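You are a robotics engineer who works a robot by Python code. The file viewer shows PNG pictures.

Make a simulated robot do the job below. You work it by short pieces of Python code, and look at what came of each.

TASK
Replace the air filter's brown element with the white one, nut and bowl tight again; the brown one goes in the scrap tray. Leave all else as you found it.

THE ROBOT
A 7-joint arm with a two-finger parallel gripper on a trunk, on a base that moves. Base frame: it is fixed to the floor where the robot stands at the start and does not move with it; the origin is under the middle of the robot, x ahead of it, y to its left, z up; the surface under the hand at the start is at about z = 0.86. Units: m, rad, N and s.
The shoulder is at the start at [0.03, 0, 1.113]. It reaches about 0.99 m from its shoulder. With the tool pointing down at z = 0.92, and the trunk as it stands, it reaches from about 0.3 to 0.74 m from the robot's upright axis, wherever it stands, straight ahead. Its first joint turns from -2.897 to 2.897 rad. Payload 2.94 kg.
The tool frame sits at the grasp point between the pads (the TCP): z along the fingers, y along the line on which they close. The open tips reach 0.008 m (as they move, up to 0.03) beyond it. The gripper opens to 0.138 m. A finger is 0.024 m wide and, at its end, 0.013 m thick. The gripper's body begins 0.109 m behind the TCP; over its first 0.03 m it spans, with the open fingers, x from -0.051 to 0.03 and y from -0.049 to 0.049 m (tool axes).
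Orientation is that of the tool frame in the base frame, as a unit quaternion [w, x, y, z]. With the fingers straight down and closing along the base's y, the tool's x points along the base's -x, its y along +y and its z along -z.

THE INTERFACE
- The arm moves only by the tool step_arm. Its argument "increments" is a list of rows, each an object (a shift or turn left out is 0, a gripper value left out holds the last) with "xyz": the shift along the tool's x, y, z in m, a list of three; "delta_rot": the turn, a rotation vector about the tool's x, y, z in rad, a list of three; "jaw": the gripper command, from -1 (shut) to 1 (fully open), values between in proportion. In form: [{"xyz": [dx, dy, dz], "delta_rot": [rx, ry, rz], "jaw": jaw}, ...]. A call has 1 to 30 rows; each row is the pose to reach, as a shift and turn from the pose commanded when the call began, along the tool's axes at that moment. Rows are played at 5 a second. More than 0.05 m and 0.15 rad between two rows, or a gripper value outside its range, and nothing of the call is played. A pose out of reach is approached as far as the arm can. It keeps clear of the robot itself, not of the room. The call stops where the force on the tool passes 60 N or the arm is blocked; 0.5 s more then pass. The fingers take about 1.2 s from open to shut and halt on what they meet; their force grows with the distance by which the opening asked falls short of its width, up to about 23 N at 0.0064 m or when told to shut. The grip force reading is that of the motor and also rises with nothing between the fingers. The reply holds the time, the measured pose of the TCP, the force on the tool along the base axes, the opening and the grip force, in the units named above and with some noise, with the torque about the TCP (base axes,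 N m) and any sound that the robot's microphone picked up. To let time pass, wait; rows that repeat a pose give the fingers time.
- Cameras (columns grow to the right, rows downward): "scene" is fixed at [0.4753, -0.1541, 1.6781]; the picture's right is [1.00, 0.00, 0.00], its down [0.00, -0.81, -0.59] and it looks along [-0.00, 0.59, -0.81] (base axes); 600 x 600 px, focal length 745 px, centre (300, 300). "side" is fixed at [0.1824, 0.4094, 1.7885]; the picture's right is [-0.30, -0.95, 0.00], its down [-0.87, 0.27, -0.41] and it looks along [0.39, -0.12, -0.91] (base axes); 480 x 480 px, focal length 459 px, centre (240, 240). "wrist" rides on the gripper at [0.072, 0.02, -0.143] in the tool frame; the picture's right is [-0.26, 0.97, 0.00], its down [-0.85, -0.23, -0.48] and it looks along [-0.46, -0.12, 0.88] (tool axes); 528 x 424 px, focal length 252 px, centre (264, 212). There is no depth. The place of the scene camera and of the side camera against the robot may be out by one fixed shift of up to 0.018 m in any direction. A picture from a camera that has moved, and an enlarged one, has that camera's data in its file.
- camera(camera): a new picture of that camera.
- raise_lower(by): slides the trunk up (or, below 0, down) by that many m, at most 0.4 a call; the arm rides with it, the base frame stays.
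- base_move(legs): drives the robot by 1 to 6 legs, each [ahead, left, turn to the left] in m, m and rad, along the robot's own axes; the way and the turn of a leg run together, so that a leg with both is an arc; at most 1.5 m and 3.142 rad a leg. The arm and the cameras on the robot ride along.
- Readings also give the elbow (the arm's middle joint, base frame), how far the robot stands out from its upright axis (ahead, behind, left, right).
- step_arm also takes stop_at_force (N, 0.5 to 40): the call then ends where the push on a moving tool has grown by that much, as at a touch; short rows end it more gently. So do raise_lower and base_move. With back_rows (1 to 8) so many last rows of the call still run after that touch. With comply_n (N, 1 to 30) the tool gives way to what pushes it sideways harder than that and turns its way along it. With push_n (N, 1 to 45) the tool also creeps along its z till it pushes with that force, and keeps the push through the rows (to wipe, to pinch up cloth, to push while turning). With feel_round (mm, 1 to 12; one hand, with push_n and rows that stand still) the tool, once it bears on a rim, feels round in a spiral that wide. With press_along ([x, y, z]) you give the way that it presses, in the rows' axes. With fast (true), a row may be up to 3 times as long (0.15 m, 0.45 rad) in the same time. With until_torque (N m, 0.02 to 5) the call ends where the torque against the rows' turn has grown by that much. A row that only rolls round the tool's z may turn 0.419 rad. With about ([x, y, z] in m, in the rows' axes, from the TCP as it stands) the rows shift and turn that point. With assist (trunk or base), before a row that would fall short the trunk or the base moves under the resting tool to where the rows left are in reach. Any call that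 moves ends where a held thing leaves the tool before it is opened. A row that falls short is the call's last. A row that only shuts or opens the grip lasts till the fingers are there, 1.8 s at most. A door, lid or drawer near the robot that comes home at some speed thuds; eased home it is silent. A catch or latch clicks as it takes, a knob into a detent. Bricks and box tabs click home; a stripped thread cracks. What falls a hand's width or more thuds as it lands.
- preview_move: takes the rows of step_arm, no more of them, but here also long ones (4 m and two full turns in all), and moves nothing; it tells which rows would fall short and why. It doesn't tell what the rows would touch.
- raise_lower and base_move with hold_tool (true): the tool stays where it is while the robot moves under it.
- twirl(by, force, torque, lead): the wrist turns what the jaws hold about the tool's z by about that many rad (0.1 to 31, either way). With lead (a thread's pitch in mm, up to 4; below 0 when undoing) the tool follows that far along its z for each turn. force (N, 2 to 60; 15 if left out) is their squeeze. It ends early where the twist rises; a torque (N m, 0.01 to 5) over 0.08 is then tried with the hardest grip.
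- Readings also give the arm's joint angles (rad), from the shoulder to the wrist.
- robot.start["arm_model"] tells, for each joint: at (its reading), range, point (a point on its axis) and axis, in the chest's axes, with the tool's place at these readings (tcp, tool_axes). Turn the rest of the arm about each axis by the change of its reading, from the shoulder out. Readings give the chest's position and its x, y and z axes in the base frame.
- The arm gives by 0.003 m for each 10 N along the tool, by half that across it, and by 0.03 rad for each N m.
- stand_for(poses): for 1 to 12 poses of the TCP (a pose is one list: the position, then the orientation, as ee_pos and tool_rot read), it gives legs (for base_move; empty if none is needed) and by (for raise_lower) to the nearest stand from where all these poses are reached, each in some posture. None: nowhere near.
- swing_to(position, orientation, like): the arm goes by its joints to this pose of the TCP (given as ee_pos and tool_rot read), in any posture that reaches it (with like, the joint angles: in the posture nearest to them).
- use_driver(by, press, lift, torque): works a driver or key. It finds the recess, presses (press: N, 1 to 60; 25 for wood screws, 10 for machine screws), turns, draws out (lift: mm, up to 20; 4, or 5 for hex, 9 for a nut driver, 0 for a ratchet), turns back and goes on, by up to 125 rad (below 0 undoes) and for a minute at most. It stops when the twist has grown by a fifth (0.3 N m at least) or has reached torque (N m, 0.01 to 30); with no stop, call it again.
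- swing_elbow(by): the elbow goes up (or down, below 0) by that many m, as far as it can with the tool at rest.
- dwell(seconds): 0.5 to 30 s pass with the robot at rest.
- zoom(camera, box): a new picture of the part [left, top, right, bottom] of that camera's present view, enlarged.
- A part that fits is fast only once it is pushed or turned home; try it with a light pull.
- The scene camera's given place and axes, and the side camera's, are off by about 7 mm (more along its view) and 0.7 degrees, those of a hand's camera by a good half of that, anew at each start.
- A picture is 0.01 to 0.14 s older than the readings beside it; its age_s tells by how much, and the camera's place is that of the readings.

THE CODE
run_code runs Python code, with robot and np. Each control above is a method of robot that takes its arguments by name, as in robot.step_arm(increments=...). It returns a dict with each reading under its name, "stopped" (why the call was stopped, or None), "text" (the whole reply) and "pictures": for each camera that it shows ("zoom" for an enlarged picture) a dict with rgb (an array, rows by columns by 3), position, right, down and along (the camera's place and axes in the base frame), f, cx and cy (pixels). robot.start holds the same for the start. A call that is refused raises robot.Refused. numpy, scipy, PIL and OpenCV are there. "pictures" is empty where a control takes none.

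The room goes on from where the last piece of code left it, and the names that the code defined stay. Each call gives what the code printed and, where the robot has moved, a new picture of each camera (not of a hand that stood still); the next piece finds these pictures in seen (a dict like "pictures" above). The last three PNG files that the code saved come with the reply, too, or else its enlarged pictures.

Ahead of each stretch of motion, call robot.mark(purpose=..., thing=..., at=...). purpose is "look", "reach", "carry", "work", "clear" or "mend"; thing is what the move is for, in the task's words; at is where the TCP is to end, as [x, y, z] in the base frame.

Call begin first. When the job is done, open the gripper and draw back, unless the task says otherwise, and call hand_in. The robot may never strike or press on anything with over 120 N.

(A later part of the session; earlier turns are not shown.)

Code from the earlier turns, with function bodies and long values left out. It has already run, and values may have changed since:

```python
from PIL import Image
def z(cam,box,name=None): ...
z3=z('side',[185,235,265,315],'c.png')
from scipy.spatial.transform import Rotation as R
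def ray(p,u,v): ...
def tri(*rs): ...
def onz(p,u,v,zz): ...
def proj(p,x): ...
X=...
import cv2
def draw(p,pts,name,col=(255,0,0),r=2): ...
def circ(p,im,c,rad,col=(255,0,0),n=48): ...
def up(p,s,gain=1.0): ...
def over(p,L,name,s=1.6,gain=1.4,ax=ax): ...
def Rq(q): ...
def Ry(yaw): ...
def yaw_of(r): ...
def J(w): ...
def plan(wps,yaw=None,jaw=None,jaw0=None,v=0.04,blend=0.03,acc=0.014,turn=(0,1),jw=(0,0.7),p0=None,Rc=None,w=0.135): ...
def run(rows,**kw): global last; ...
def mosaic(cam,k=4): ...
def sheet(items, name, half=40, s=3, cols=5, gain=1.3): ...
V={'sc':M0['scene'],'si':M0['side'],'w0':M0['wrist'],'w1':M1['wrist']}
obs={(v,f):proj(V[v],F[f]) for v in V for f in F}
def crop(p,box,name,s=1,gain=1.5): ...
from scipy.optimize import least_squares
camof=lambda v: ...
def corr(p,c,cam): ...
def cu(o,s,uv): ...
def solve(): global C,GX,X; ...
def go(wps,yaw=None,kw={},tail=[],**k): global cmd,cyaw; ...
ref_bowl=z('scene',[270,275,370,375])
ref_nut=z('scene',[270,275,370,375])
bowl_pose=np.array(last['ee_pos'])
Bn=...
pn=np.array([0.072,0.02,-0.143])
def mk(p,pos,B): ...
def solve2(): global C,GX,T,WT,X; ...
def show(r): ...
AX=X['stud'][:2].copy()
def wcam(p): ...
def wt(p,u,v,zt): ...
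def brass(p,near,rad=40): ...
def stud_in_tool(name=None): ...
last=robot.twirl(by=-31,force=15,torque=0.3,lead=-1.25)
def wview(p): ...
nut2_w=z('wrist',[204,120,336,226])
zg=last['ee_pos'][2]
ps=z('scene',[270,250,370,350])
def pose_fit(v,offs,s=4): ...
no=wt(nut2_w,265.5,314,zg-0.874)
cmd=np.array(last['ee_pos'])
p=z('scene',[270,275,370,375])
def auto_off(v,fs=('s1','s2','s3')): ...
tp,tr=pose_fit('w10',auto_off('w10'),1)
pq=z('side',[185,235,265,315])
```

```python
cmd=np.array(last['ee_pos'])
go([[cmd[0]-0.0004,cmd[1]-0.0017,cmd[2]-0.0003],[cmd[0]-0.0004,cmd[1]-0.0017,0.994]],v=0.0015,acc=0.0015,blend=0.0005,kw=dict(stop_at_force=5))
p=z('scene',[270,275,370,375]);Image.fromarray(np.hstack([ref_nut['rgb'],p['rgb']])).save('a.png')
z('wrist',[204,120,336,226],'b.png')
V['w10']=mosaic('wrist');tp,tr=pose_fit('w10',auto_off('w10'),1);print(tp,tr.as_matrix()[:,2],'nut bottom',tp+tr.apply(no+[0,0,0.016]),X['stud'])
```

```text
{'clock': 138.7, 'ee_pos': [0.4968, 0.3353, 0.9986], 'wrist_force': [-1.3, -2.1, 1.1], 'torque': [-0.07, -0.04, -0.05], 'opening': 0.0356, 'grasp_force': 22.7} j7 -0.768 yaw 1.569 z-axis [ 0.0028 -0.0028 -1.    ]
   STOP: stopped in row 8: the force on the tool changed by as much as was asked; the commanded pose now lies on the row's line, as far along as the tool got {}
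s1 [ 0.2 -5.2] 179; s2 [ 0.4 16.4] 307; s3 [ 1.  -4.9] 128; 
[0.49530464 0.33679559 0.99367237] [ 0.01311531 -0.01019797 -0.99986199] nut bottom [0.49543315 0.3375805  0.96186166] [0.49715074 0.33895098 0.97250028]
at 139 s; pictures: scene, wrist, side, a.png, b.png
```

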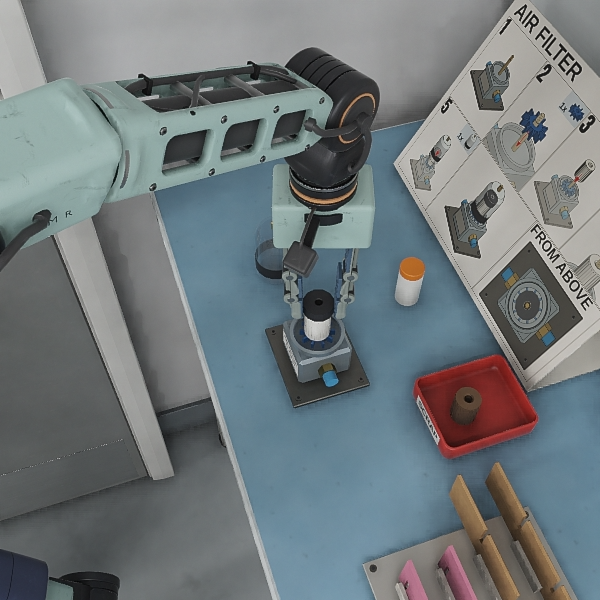

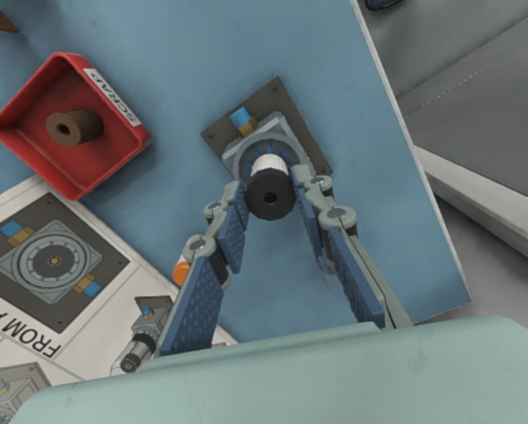

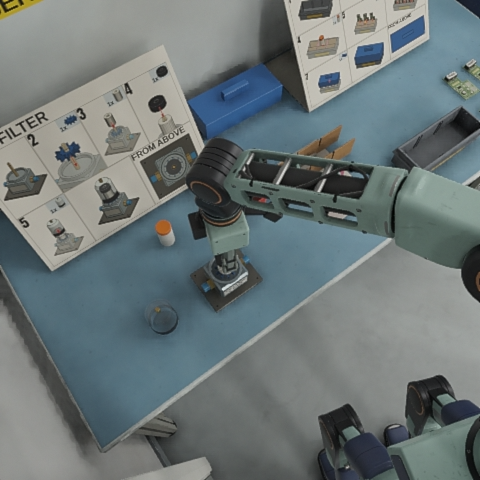

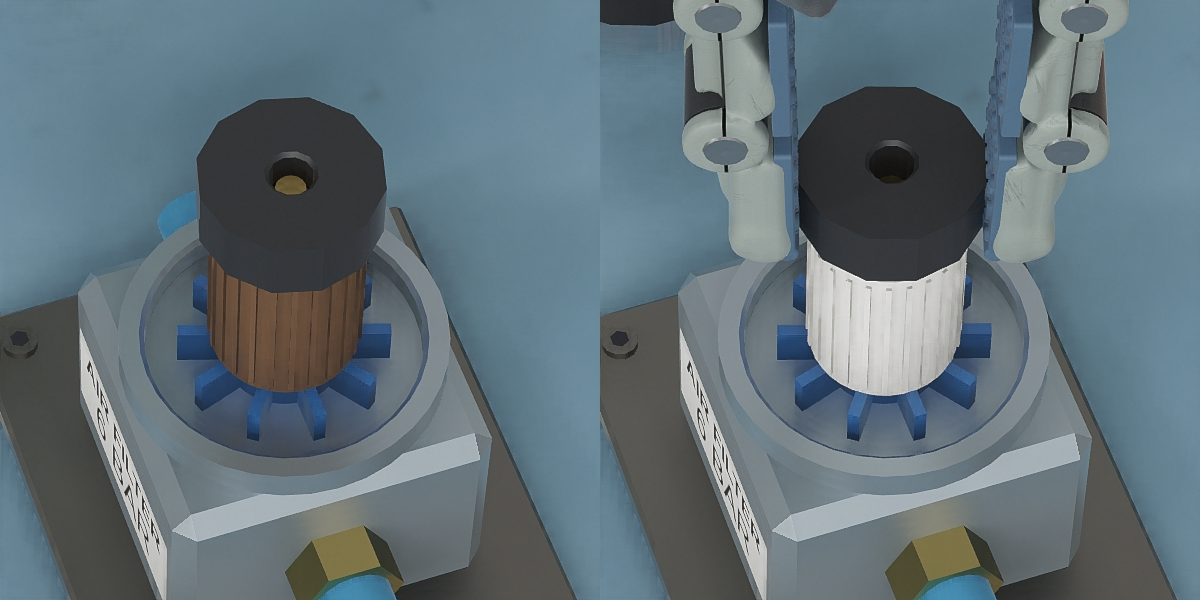

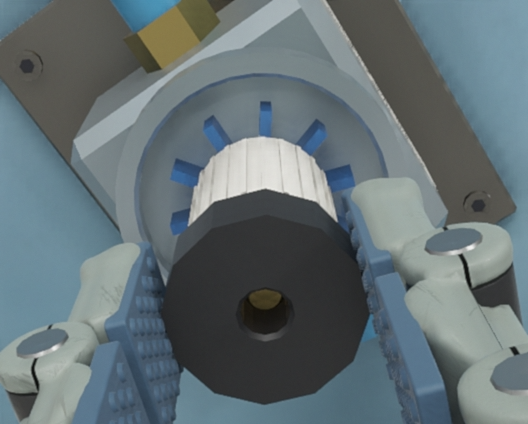

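```python
nut_start=z('scene',[270,275,370,375])
robot.mark(purpose='work',thing='nut',at=[AX[0],AX[1],0.994])
last=robot.twirl(by=6.28,force=15,lead=1.25);show(last)
p=z('scene',[270,275,370,375]);Image.fromarray(np.hstack([up(q,2,1.4)['rgb'][120:660,360:820] for q in (nut_start,p,ref_nut)])).save('a.png')
stud_in_tool('b.png')
```

```text
{'clock': 150.4, 'ee_pos': [0.4967, 0.3387, 0.9979], 'wrist_force': [0.8, -0.7, 0.0], 'mean force': [0.39, 0.15, -0.1], 'torque': [-0.01, 0.0, -0.01], 'opening': 0.054, 'grasp_force': 0.2} j7 2.089 yaw -1.574 z-axis [ 0.0071 -0.0071 -0.9999]
   STOP: None {'fingers rolled': 6.283, 'strokes': 3}
stud px [260.2 287.7] 522 tool [-0.0002 -0.0003  0.0254] base [-0.0001 -0.0004 -0.0254]
at 150 s; pictures: scene, wrist, side, a.png, b.png
```

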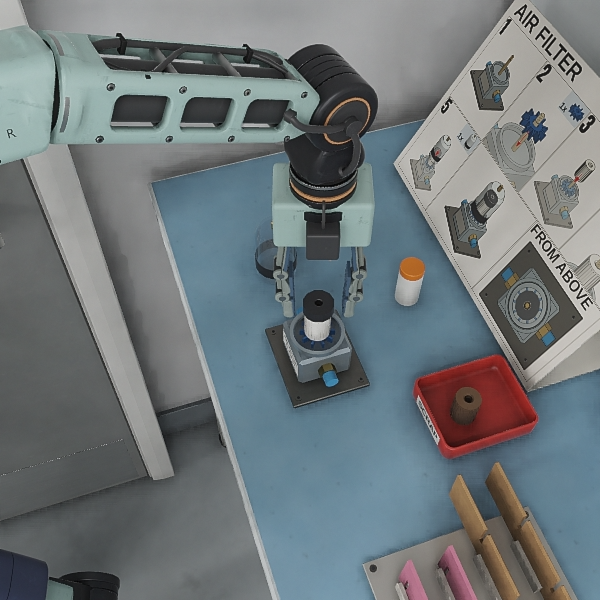

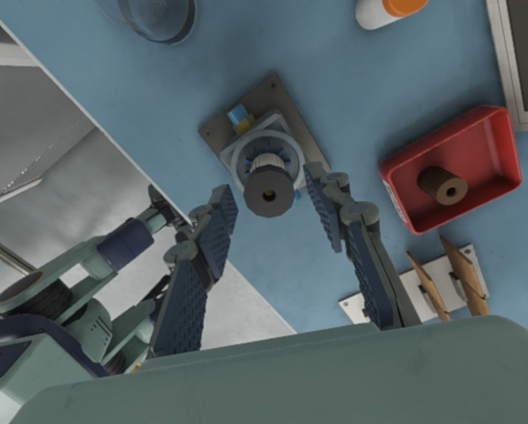

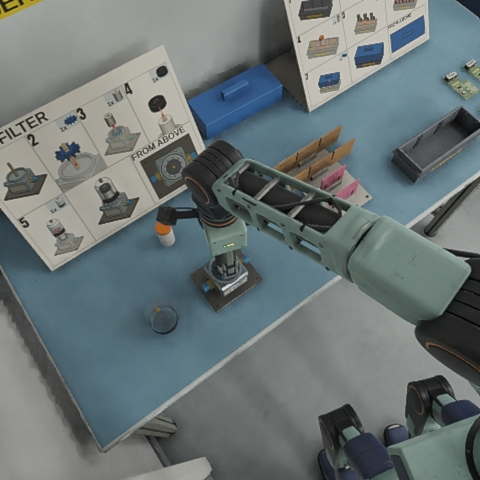

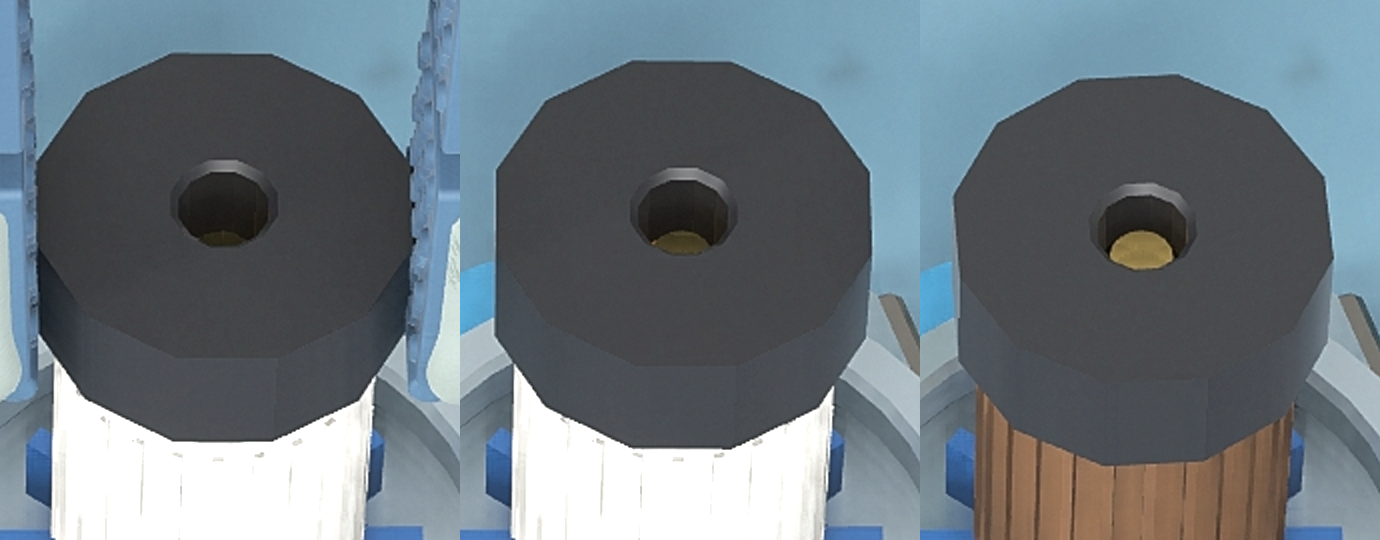

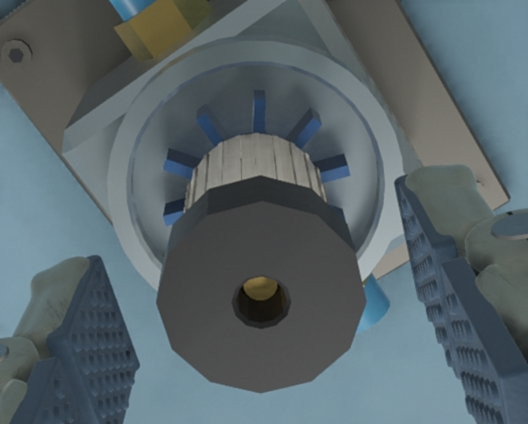

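```python
last=robot.twirl(by=5*np.pi,force=15,lead=1.25,torque=0.25);show(last);print(last['text'])
p=z('scene',[270,275,370,375]);Image.fromarray(np.hstack([up(q,2,1.4)['rgb'][120:760,260:920] for q in (p,ref_nut)])).save('a.png')
stud_in_tool('b.png')
```

```text
{'clock': 183.7, 'ee_pos': [0.498, 0.3383, 0.9962], 'wrist_force': [-0.4, 0.1, 0.8], 'mean force': [0.2, -0.18, -0.08], 'torque': [-0.05, -0.01, 0.01], 'opening': 0.054, 'grasp_force': 0.0} j7 1.293 yaw -0.713 z-axis [-0.0021 -0.0056 -1.    ]
   STOP: the twist at the wrist rose to the torque asked for {'fingers rolled': 12.531, 'strokes': 6}
clock: 183.7
ee_pos: [0.498, 0.3383, 0.9962]
tool_rot: [0.0, 0.349, 0.937, -0.003]
wrist_force: [-0.4, 0.1, 0.8]
mean force: [0.2, -0.18, -0.08]
torque: [-0.05, -0.01, 0.01]
opening: 0.054
grasp_force: 0.0
joint angles: [-0.707, 0.653, -0.122, 1.34, 0.077, 1.159, 1.293]
elbow: [0.218, 0.1579, 1.3793]
trunk travel left (down, up): [-0.333, 0.12]
robot x, y, heading: [-0.0039, 0.0008, 0.0]
stands out: [0.552, 0.283, 0.425, 0.283]
chest position: [0.0008, -0.0006, 1.1132]
chest axes: [[1.0, 0.0, 0.0], [0.0, 1.0, 0.0], [0.0, 0.0, 1.0]]
fingers rolled: 12.531
strokes: 6
stopped: the twist at the wrist rose to the torque asked for
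stud px [260.9 288.4] 776 tool [ 0.0004 -0.      0.0237] base [-0.0003  0.0001 -0.0237]
at 184 s; pictures: scene, wrist, side, a.png, b.png
```

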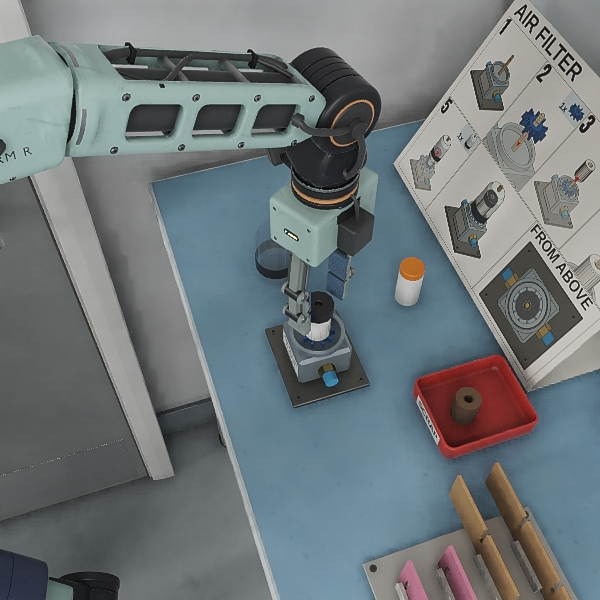

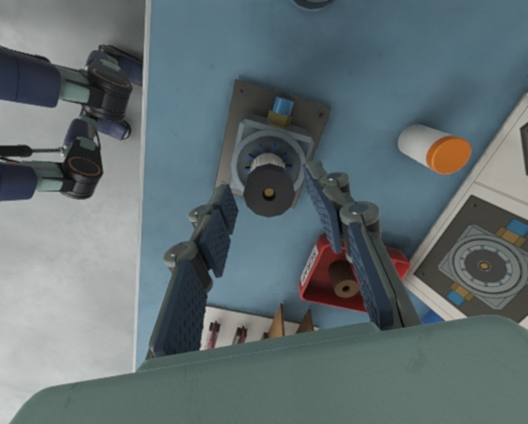

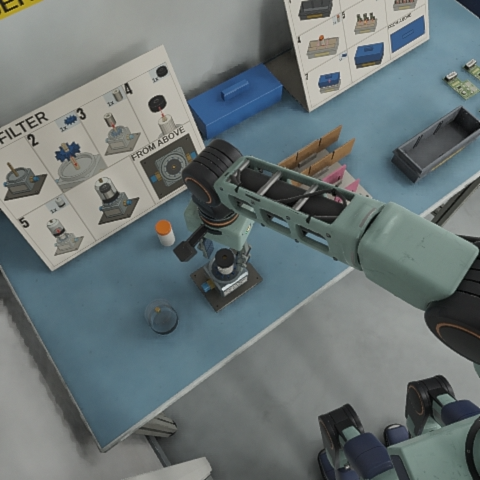

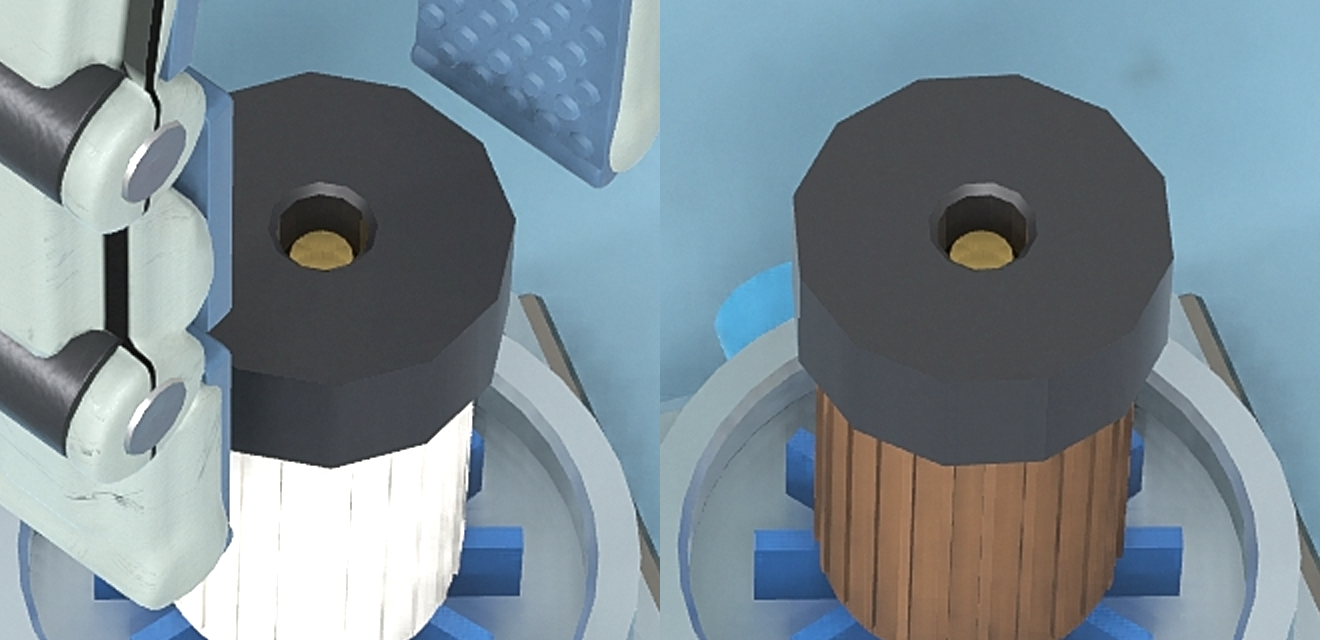

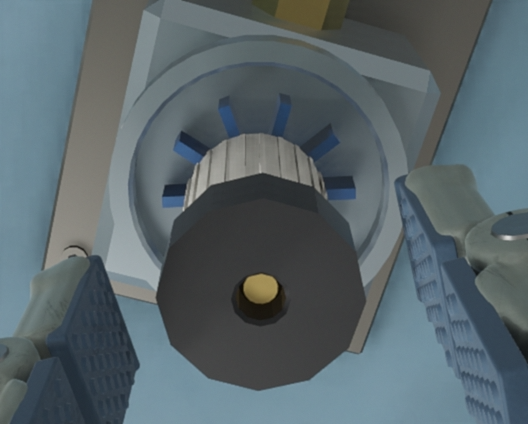

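```python
pa=z('scene',[270,275,370,375])
run([{'jaw':-1}])
run([{'delta_rot':[0,0,0.015]},{'delta_rot':[0,0,0.03]},{'delta_rot':[0,0,0.045]}],until_torque=0.35);print(last['text'])
p=z('scene',[270,275,370,375]);Image.fromarray(np.hstack([up(q,2,1.4)['rgb'][120:760,260:920] for q in (pa,p)])).save('a.png')
```

```text
{'clock': 184.5, 'ee_pos': [0.498, 0.3382, 0.9963], 'wrist_force': [0.3, 0.4, -0.4], 'mean force': [-0.15, 0.1, -0.01], 'torque': [-0.04, -0.04, -0.04], 'opening': 0.0361, 'grasp_force': 22.3} j7 1.293 yaw -0.713 z-axis [-0.0021 -0.0056 -1.    ]
{'clock': 185.4, 'ee_pos': [0.498, 0.3382, 0.9963], 'wrist_force': [-0.2, 0.2, 0.7], 'torque': [-0.08, 0.07, 0.33], 'opening': 0.0361, 'grasp_force': 22.5} j7 1.319 yaw -0.741 z-axis [-0.0022 -0.0056 -1.    ]
clock: 185.4
ee_pos: [0.498, 0.3382, 0.9963]
tool_rot: [0.0, 0.362, 0.932, -0.003]
wrist_force: [-0.2, 0.2, 0.7]
torque: [-0.08, 0.07, 0.33]
opening: 0.0361
grasp_force: 22.5
joint angles: [-0.71, 0.653, -0.129, 1.34, 0.08, 1.159, 1.319]
elbow: [0.2192, 0.1549, 1.3786]
joints allow a turn about the tool's z of: [2.094, -4.887]
trunk travel left (down, up): [-0.333, 0.12]
robot x, y, heading: [-0.0039, 0.0008, 0.0]
stands out: [0.552, 0.283, 0.426, 0.283]
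chest position: [0.0008, -0.0006, 1.1132]
chest axes: [[1.0, 0.0, 0.0], [0.0, 1.0, 0.0], [0.0, 0.0, 1.0]]
at 185 s; pictures: scene, wrist, side, a.png
```

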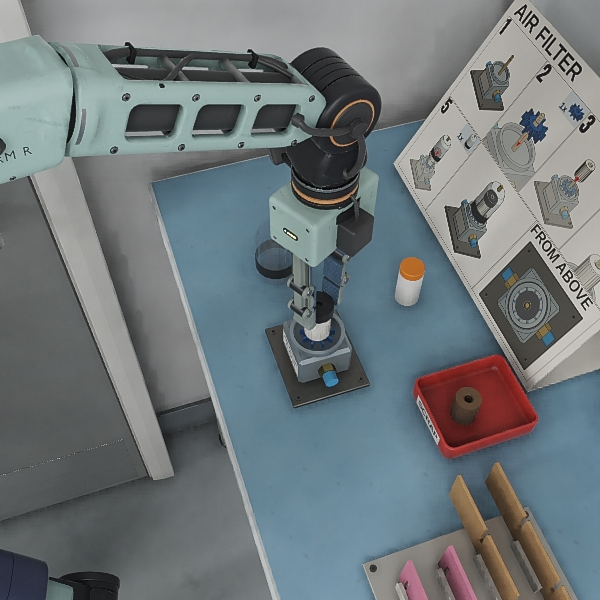

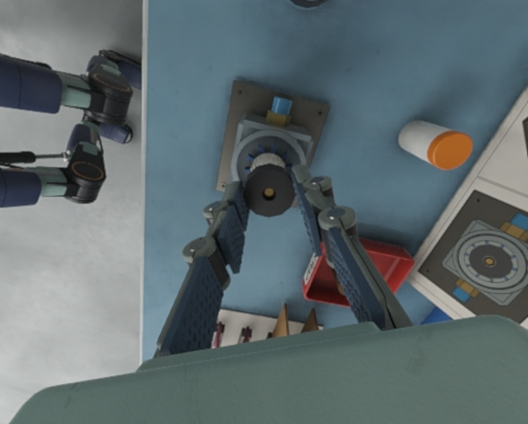

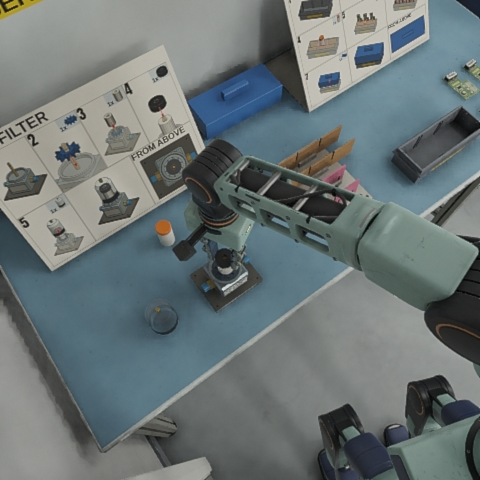

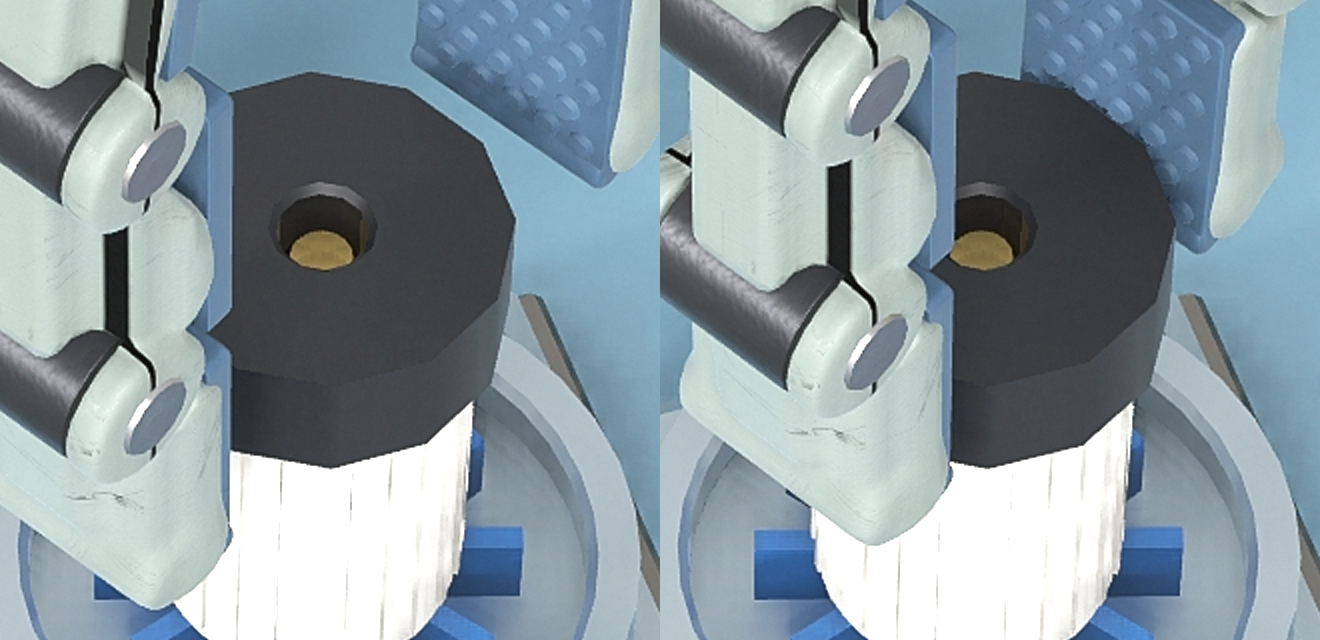

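```python
robot.mark(purpose='clear',thing='nut',at=[AX[0],AX[1],1.03])
run([{'jaw':J(0.056)}])
cmd=np.array(last['ee_pos']);cyaw=yaw_of(last)
robot.mark(purpose='reach',thing='bowl',at=[bowl_pose[0],bowl_pose[1],0.926])
go([[cmd[0],cmd[1],1.045],[bowl_pose[0],bowl_pose[1],1.045],[bowl_pose[0],bowl_pose[1],0.940]],yaw=np.pi/2,jaw=J(0.078),jw=(0,0.4),blend=[0.03,0.05],turn=(0.04,0.97),acc=0.01,w=0.145)
p=z('wrist',[204,130,336,236]);b0=V['w5']['rgb'][520:944,816:1344]
p=z('wrist',[204,136,336,242]);b0=V['w5']['rgb'][544:968,816:1344]
Image.fromarray(cv2.resize(np.hstack([b0,p['rgb']]),None,fx=1.5,fy=1.5,interpolation=cv2.INTER_CUBIC)).save('a.png')
zd=0.9258+(1.011-0.9826)
print(proj(wcam(p),[0,0,last['ee_pos'][2]-zd])*1.5+[792,0],proj(wcam(p),[0,0,0.9258-zd])*1.5)
z('scene',[270,275,370,375],'b.png')
```

```text
{'clock': 186.1, 'ee_pos': [0.498, 0.3383, 0.9963], 'wrist_force': [0.3, 0.5, 0.3], 'mean force': [-0.09, -0.03, 0.08], 'torque': [-0.03, 0.0, -0.01], 'opening': 0.0559, 'grasp_force': 0.0} j7 1.328 yaw -0.754 z-axis [-0.0041 -0.0048 -1.    ]
{'clock': 190.6, 'ee_pos': [0.4433, 0.4841, 0.9395], 'wrist_force': [0.6, 0.5, -0.9], 'torque': [0.0, -0.01, 0.02], 'opening': 0.0771, 'grasp_force': 0.1} j7 -0.562 yaw 1.571 z-axis [-0.0057 -0.0057 -1.    ]
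[1190.9868463   499.31255295] [402.13600709 575.85535558]
at 191 s; pictures: scene, wrist, side, a.png, b.png
```

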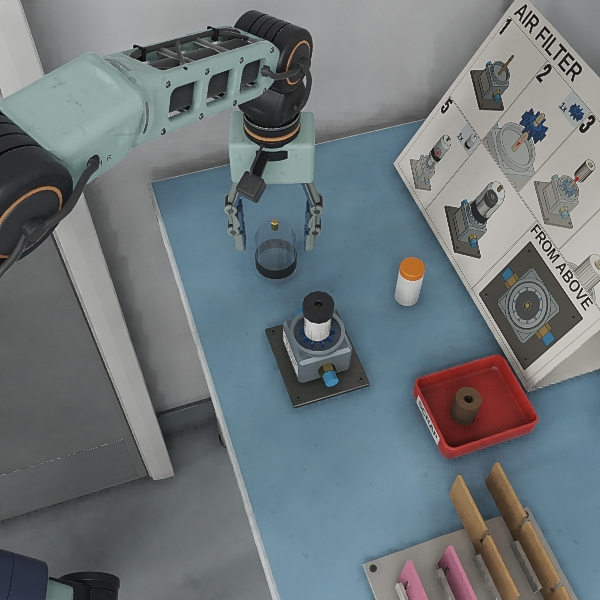

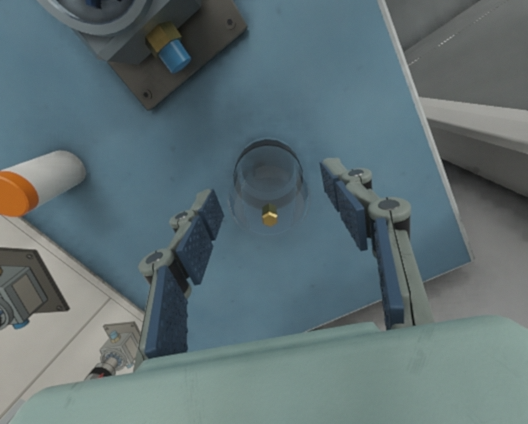

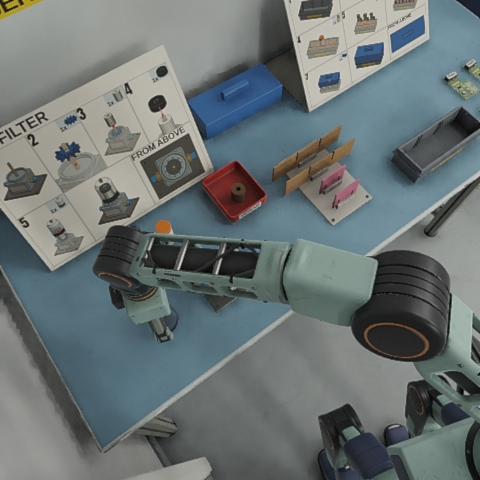

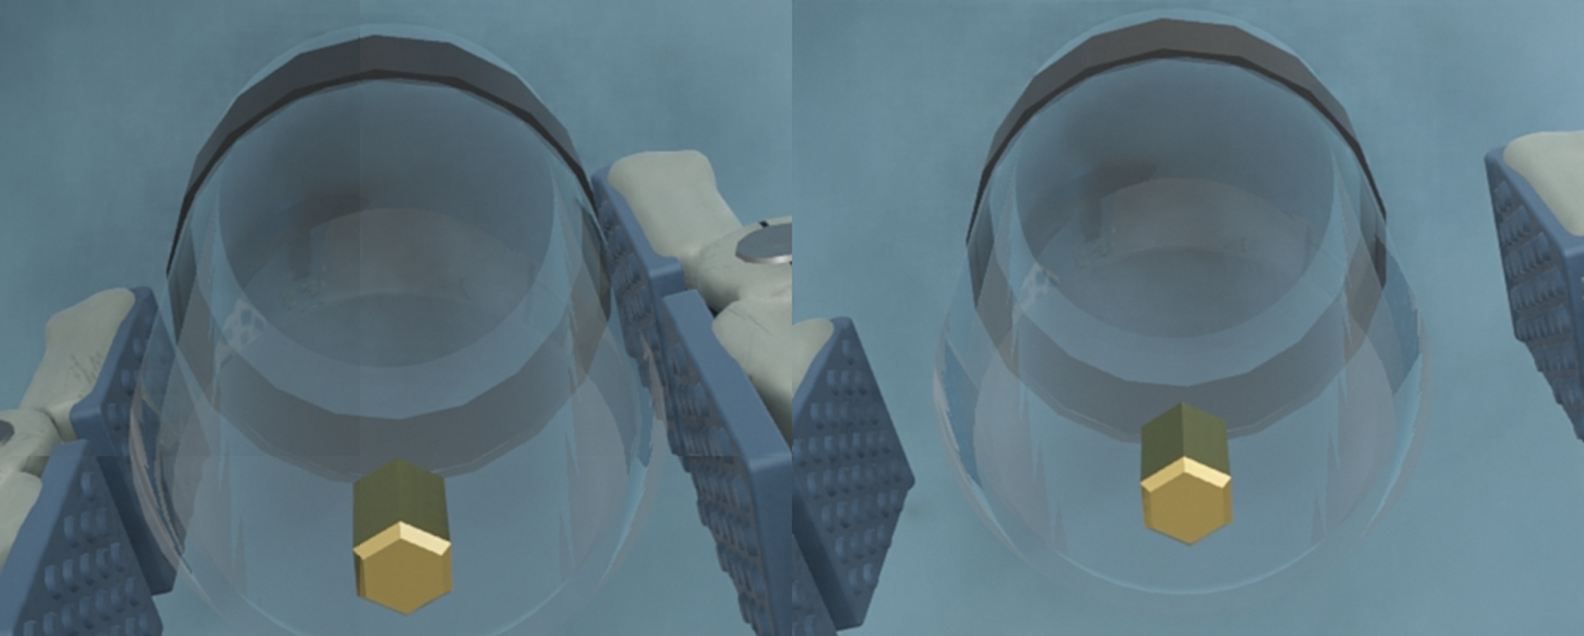

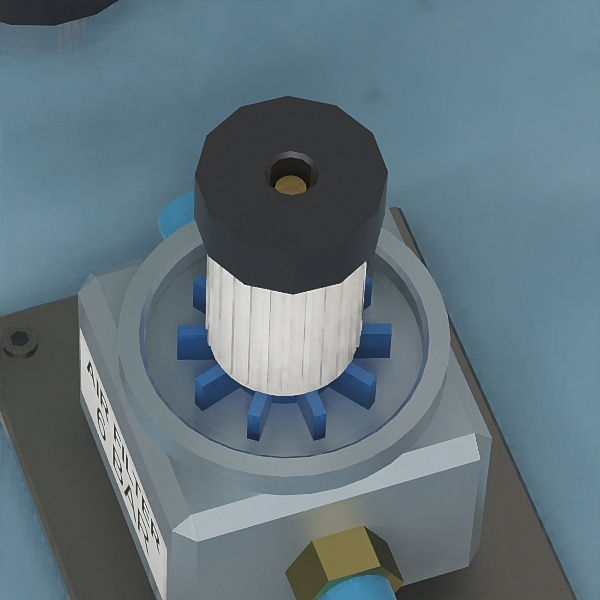

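```python
def Rcam(p): return R.from_matrix(np.array([p['right'],p['down'],p['along']]).T)*Bn.inv()
print(Rcam(p).as_matrix()[:,2], [Rcam(V[v]).as_matrix()[:2,2].round(4) for v in ['w0','w1','w5','w6','w8','w9']])
t=wt(p,(1187-792)/1.5,508/1.5,last['ee_pos'][2]-zd);Rm=R.concatenate([Rcam(p),Rq(last['tool_rot'])]).mean();d=Rm.apply(t);print(t,d)
cmd=np.array(last['ee_pos'])
run(plan([[cmd[0]+d[0],cmd[1]+d[1],0.926]],yaw=np.pi/2,p0=cmd,Rc=Rm,v=0.007,acc=0.005,jaw=J(0.068)))
run([{'jaw':-1}])
bw=z('wrist',[204,136,336,242]);zg=last['ee_pos'][2]
cmd=np.array(last['ee_pos']);cyaw=np.pi/2
robot.mark(purpose='carry',thing='bowl',at=[AX[0],AX[1],0.987])
go([[cmd[0],cmd[1],1.09],[AX[0],AX[1],1.09],[AX[0],AX[1],1.055]],blend=[0.06,0.025],acc=0.008)
p=z('wrist',[204,136,336,242])
Image.fromarray(cv2.resize(np.hstack([bw['rgb'],p['rgb']]),None,fx=1.5,fy=1.5,interpolation=cv2.INTER_CUBIC)).save('a.png')
print(proj(wcam(p),[0,0,zg-zd])*1.5)
z('scene',[250,220,390,360],'b.png')
```

```text
[-0.00267626 -0.00492143 -0.99998431] [array([-0.001 ,  0.0001]), array([-0.0003, -0.002 ]), array([-0.0013,  0.001 ]), array([ 0.0036, -0.0012]), array([ 0.0061, -0.0038]), array([ 0.0046, -0.002 ])]
[-0.00084282 -0.00061868 -0.0147    ] [0.00067992 0.00092055 0.01469263]
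{'clock': 191.7, 'ee_pos': [0.4444, 0.4845, 0.9249], 'wrist_force': [-0.4, 0.5, -0.6], 'torque': [0.02, -0.03, 0.0], 'opening': 0.0678, 'grasp_force': 0.0} j7 -0.555 yaw 1.569 z-axis [ 0.0042 -0.0042 -1.    ]
{'clock': 192.8, 'ee_pos': [0.4441, 0.4846, 0.925], 'wrist_force': [0.5, -0.2, 0.3], 'mean force': [-0.02, 0.21, 0.26], 'torque': [-0.02, -0.01, 0.0], 'opening': 0.0549, 'grasp_force': 23.4} j7 -0.555 yaw 1.569 z-axis [ 0.0042 -0.0042 -1.    ]
{'clock': 195.9, 'ee_pos': [0.4969, 0.3395, 1.0556], 'wrist_force': [-0.2, 0.0, -1.6], 'torque': [-0.02, 0.02, 0.04], 'opening': 0.0549, 'grasp_force': 22.6} j7 -0.81 yaw 1.569 z-axis [ 0.0014 -0.0014 -1.    ]
[402.33739716 580.75029798]
at 196 s; pictures: scene, wrist, side, a.png, b.png
```

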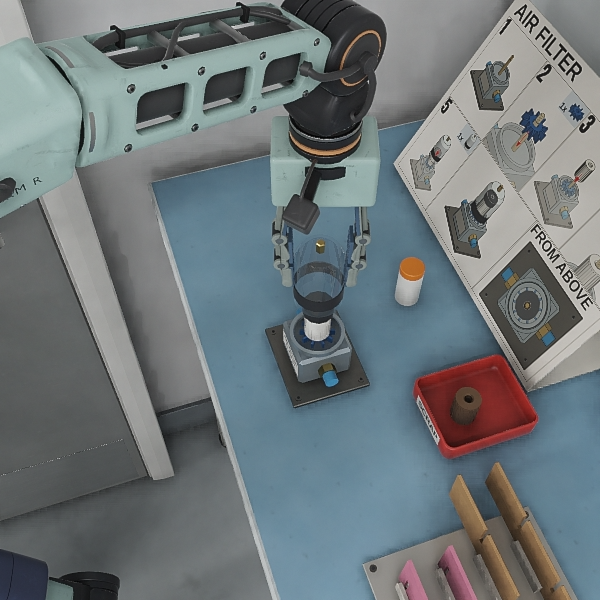

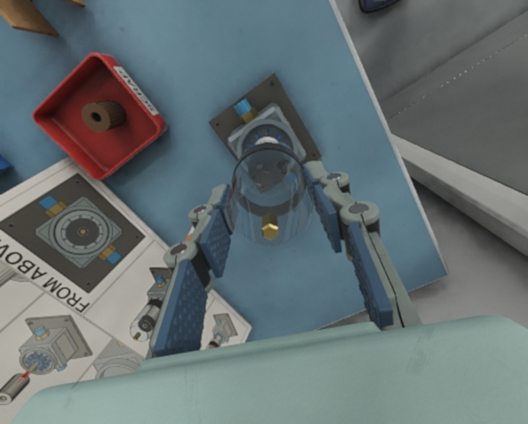

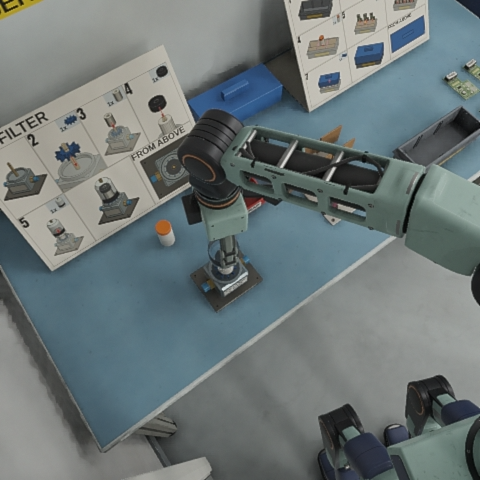

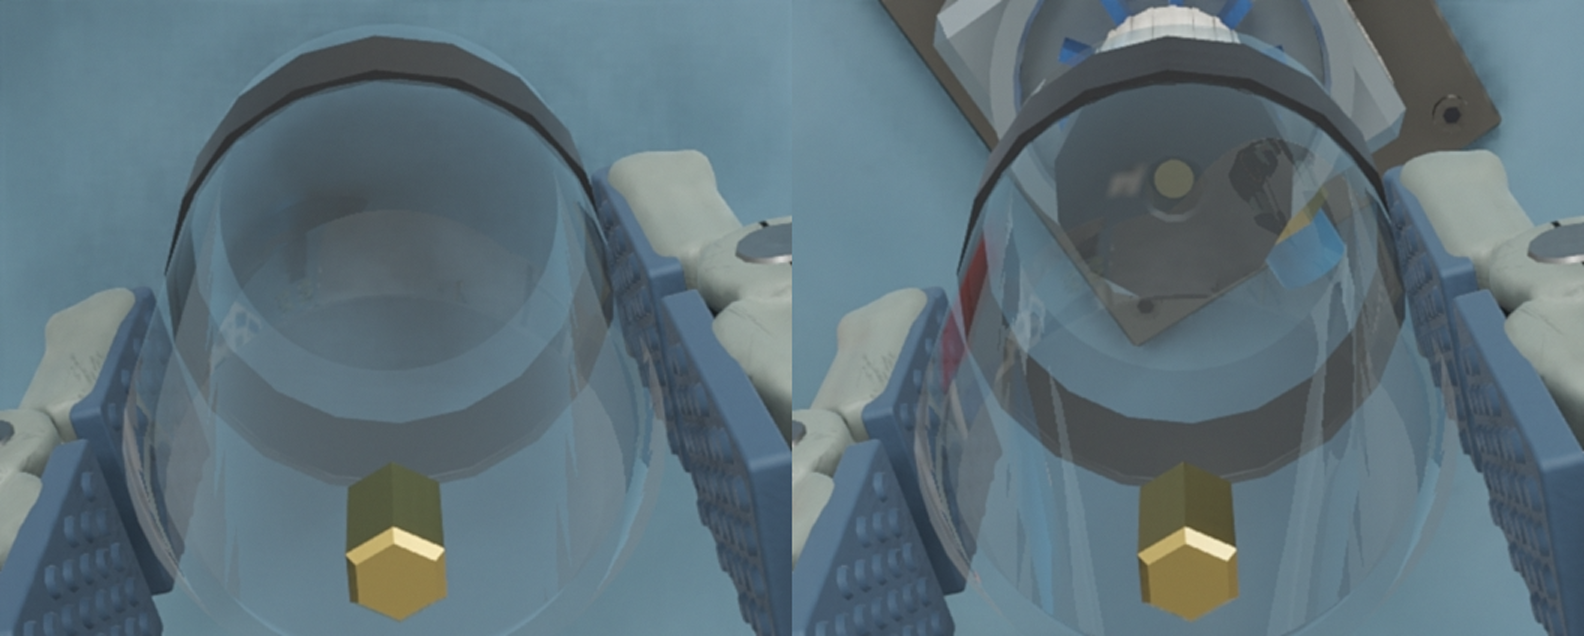

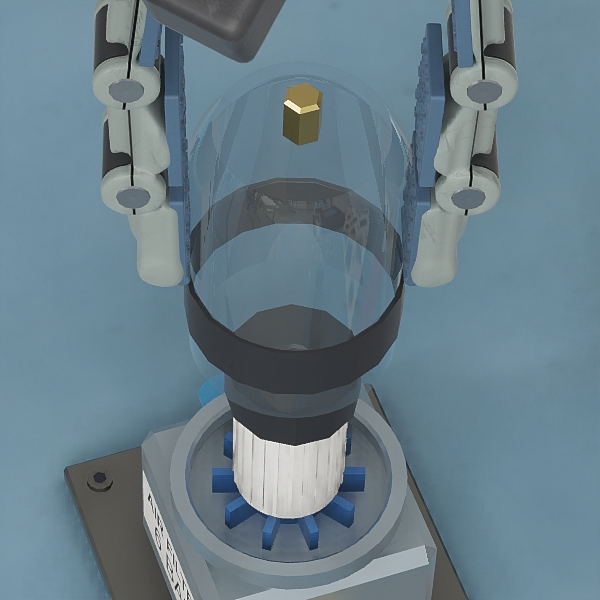

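```python
t=wt(p,(1174-792)/1.5,179/1.5,last['ee_pos'][2]-X['stud'][2]);Rm=R.concatenate([Rcam(p),Rq(last['tool_rot'])]).mean();d=Rm.apply([t[0],t[1],0]);print(t,d,Rm.as_matrix()[:,2])
cmd=np.array(last['ee_pos'])
go([[cmd[0]+d[0],cmd[1]+d[1],0.996]],v=0.012,acc=0.005)
p=z('wrist',[204,120,336,226]);zt=last['ee_pos'][2]-X['stud'][2];print(proj(wcam(p),[0,0,zt])*2)
Image.fromarray(up(p,2,1.3)['rgb']).save('a.png');stud_in_tool()
ps=z('scene',[270,275,370,375]);Image.fromarray(np.hstack([ref_bowl['rgb'],ps['rgb']])).save('b.png')
```

```text
[ 0.00078663 -0.00042544  0.08309972] [ 0.00042405 -0.00078738  0.00000236] [ 0.00228568 -0.00176068 -0.99999584]
{'clock': 197.9, 'ee_pos': [0.4969, 0.3391, 0.9968], 'wrist_force': [0.1, -0.1, -0.8], 'torque': [-0.02, 0.0, 0.01], 'opening': 0.0549, 'grasp_force': 22.4} j7 -0.798 yaw 1.569 z-axis [ 0.0014 -0.0014 -1.    ]
[523.08900931 577.58779159]
stud px [265.3 290.1] 731 tool [-0.0004  0.0006  0.0243] base [-0.0006  0.0004 -0.0243]
at 198 s; pictures: scene, wrist, side, a.png, b.png
```

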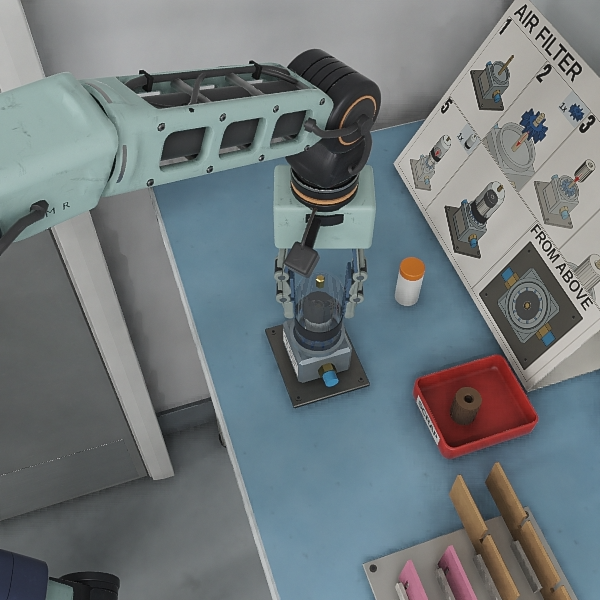

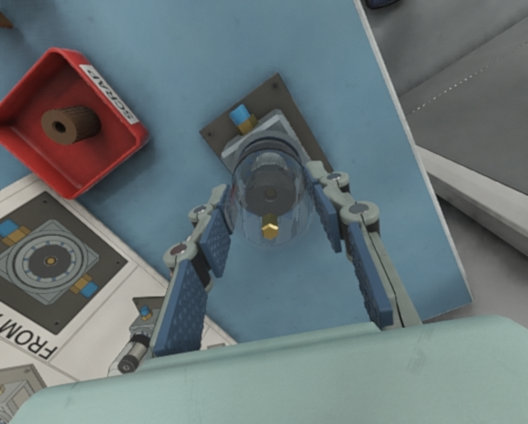

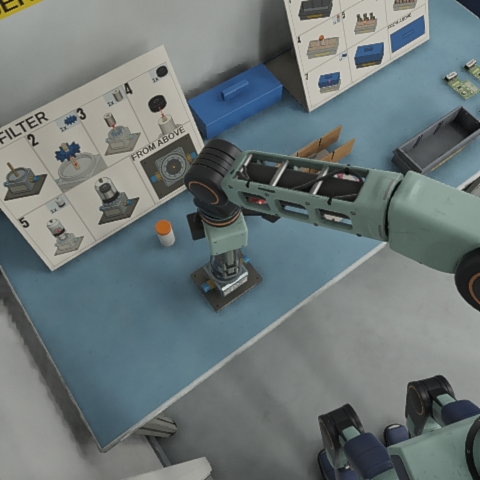

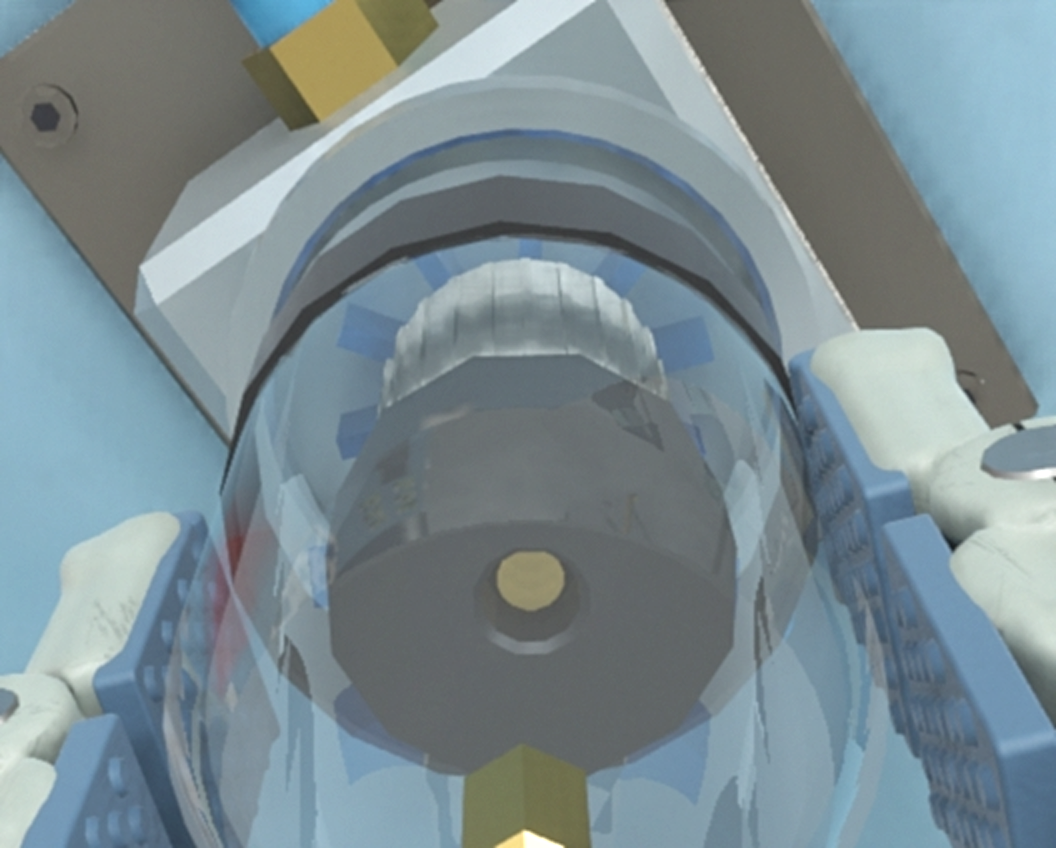

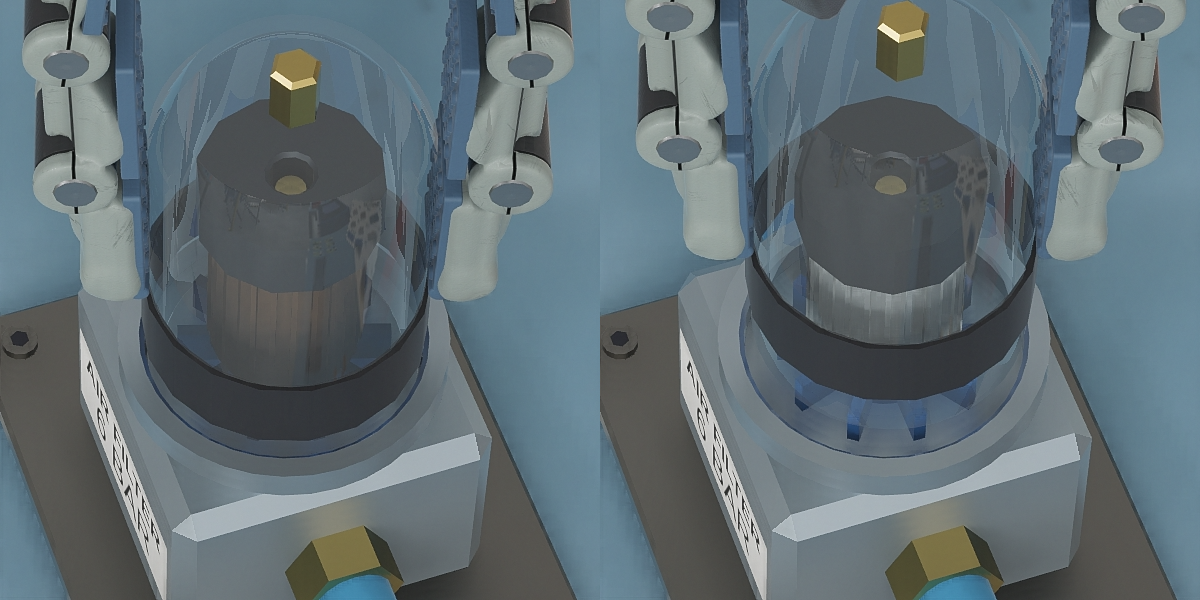

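```python
cmd=np.array(last['ee_pos'])
go([[cmd[0]-0.0007,cmd[1]+0.0003,0.994],[cmd[0]-0.0007,cmd[1]+0.0003,0.981]],v=0.002,acc=0.002,blend=0.001,kw=dict(stop_at_force=5))
p=z('wrist',[204,120,336,226]);Image.fromarray(up(p,2,1.3)['rgb']).save('a.png');stud_in_tool()
bowl_start=z('scene',[270,275,370,375]);Image.fromarray(np.hstack([ref_bowl['rgb'],bowl_start['rgb']])).save('b.png')
```

```text
{'clock': 200.1, 'ee_pos': [0.4978, 0.3387, 0.987], 'wrist_force': [-1.1, 1.2, 0.6], 'torque': [0.04, -0.02, 0.0], 'opening': 0.0549, 'grasp_force': 23.0} j7 -0.792 yaw 1.569 z-axis [ 0.0042  0.0014 -1.    ]
   STOP: stopped in row 8: the force on the tool changed by as much as was asked; the commanded pose now lies on the row's line, as far along as the tool got {}
stud px [261.7 312.2] 806 tool [-0.     -0.0001  0.0145] base [ 0.0002  0.     -0.0145]
at 200 s; pictures: scene, wrist, side, a.png, b.png
```

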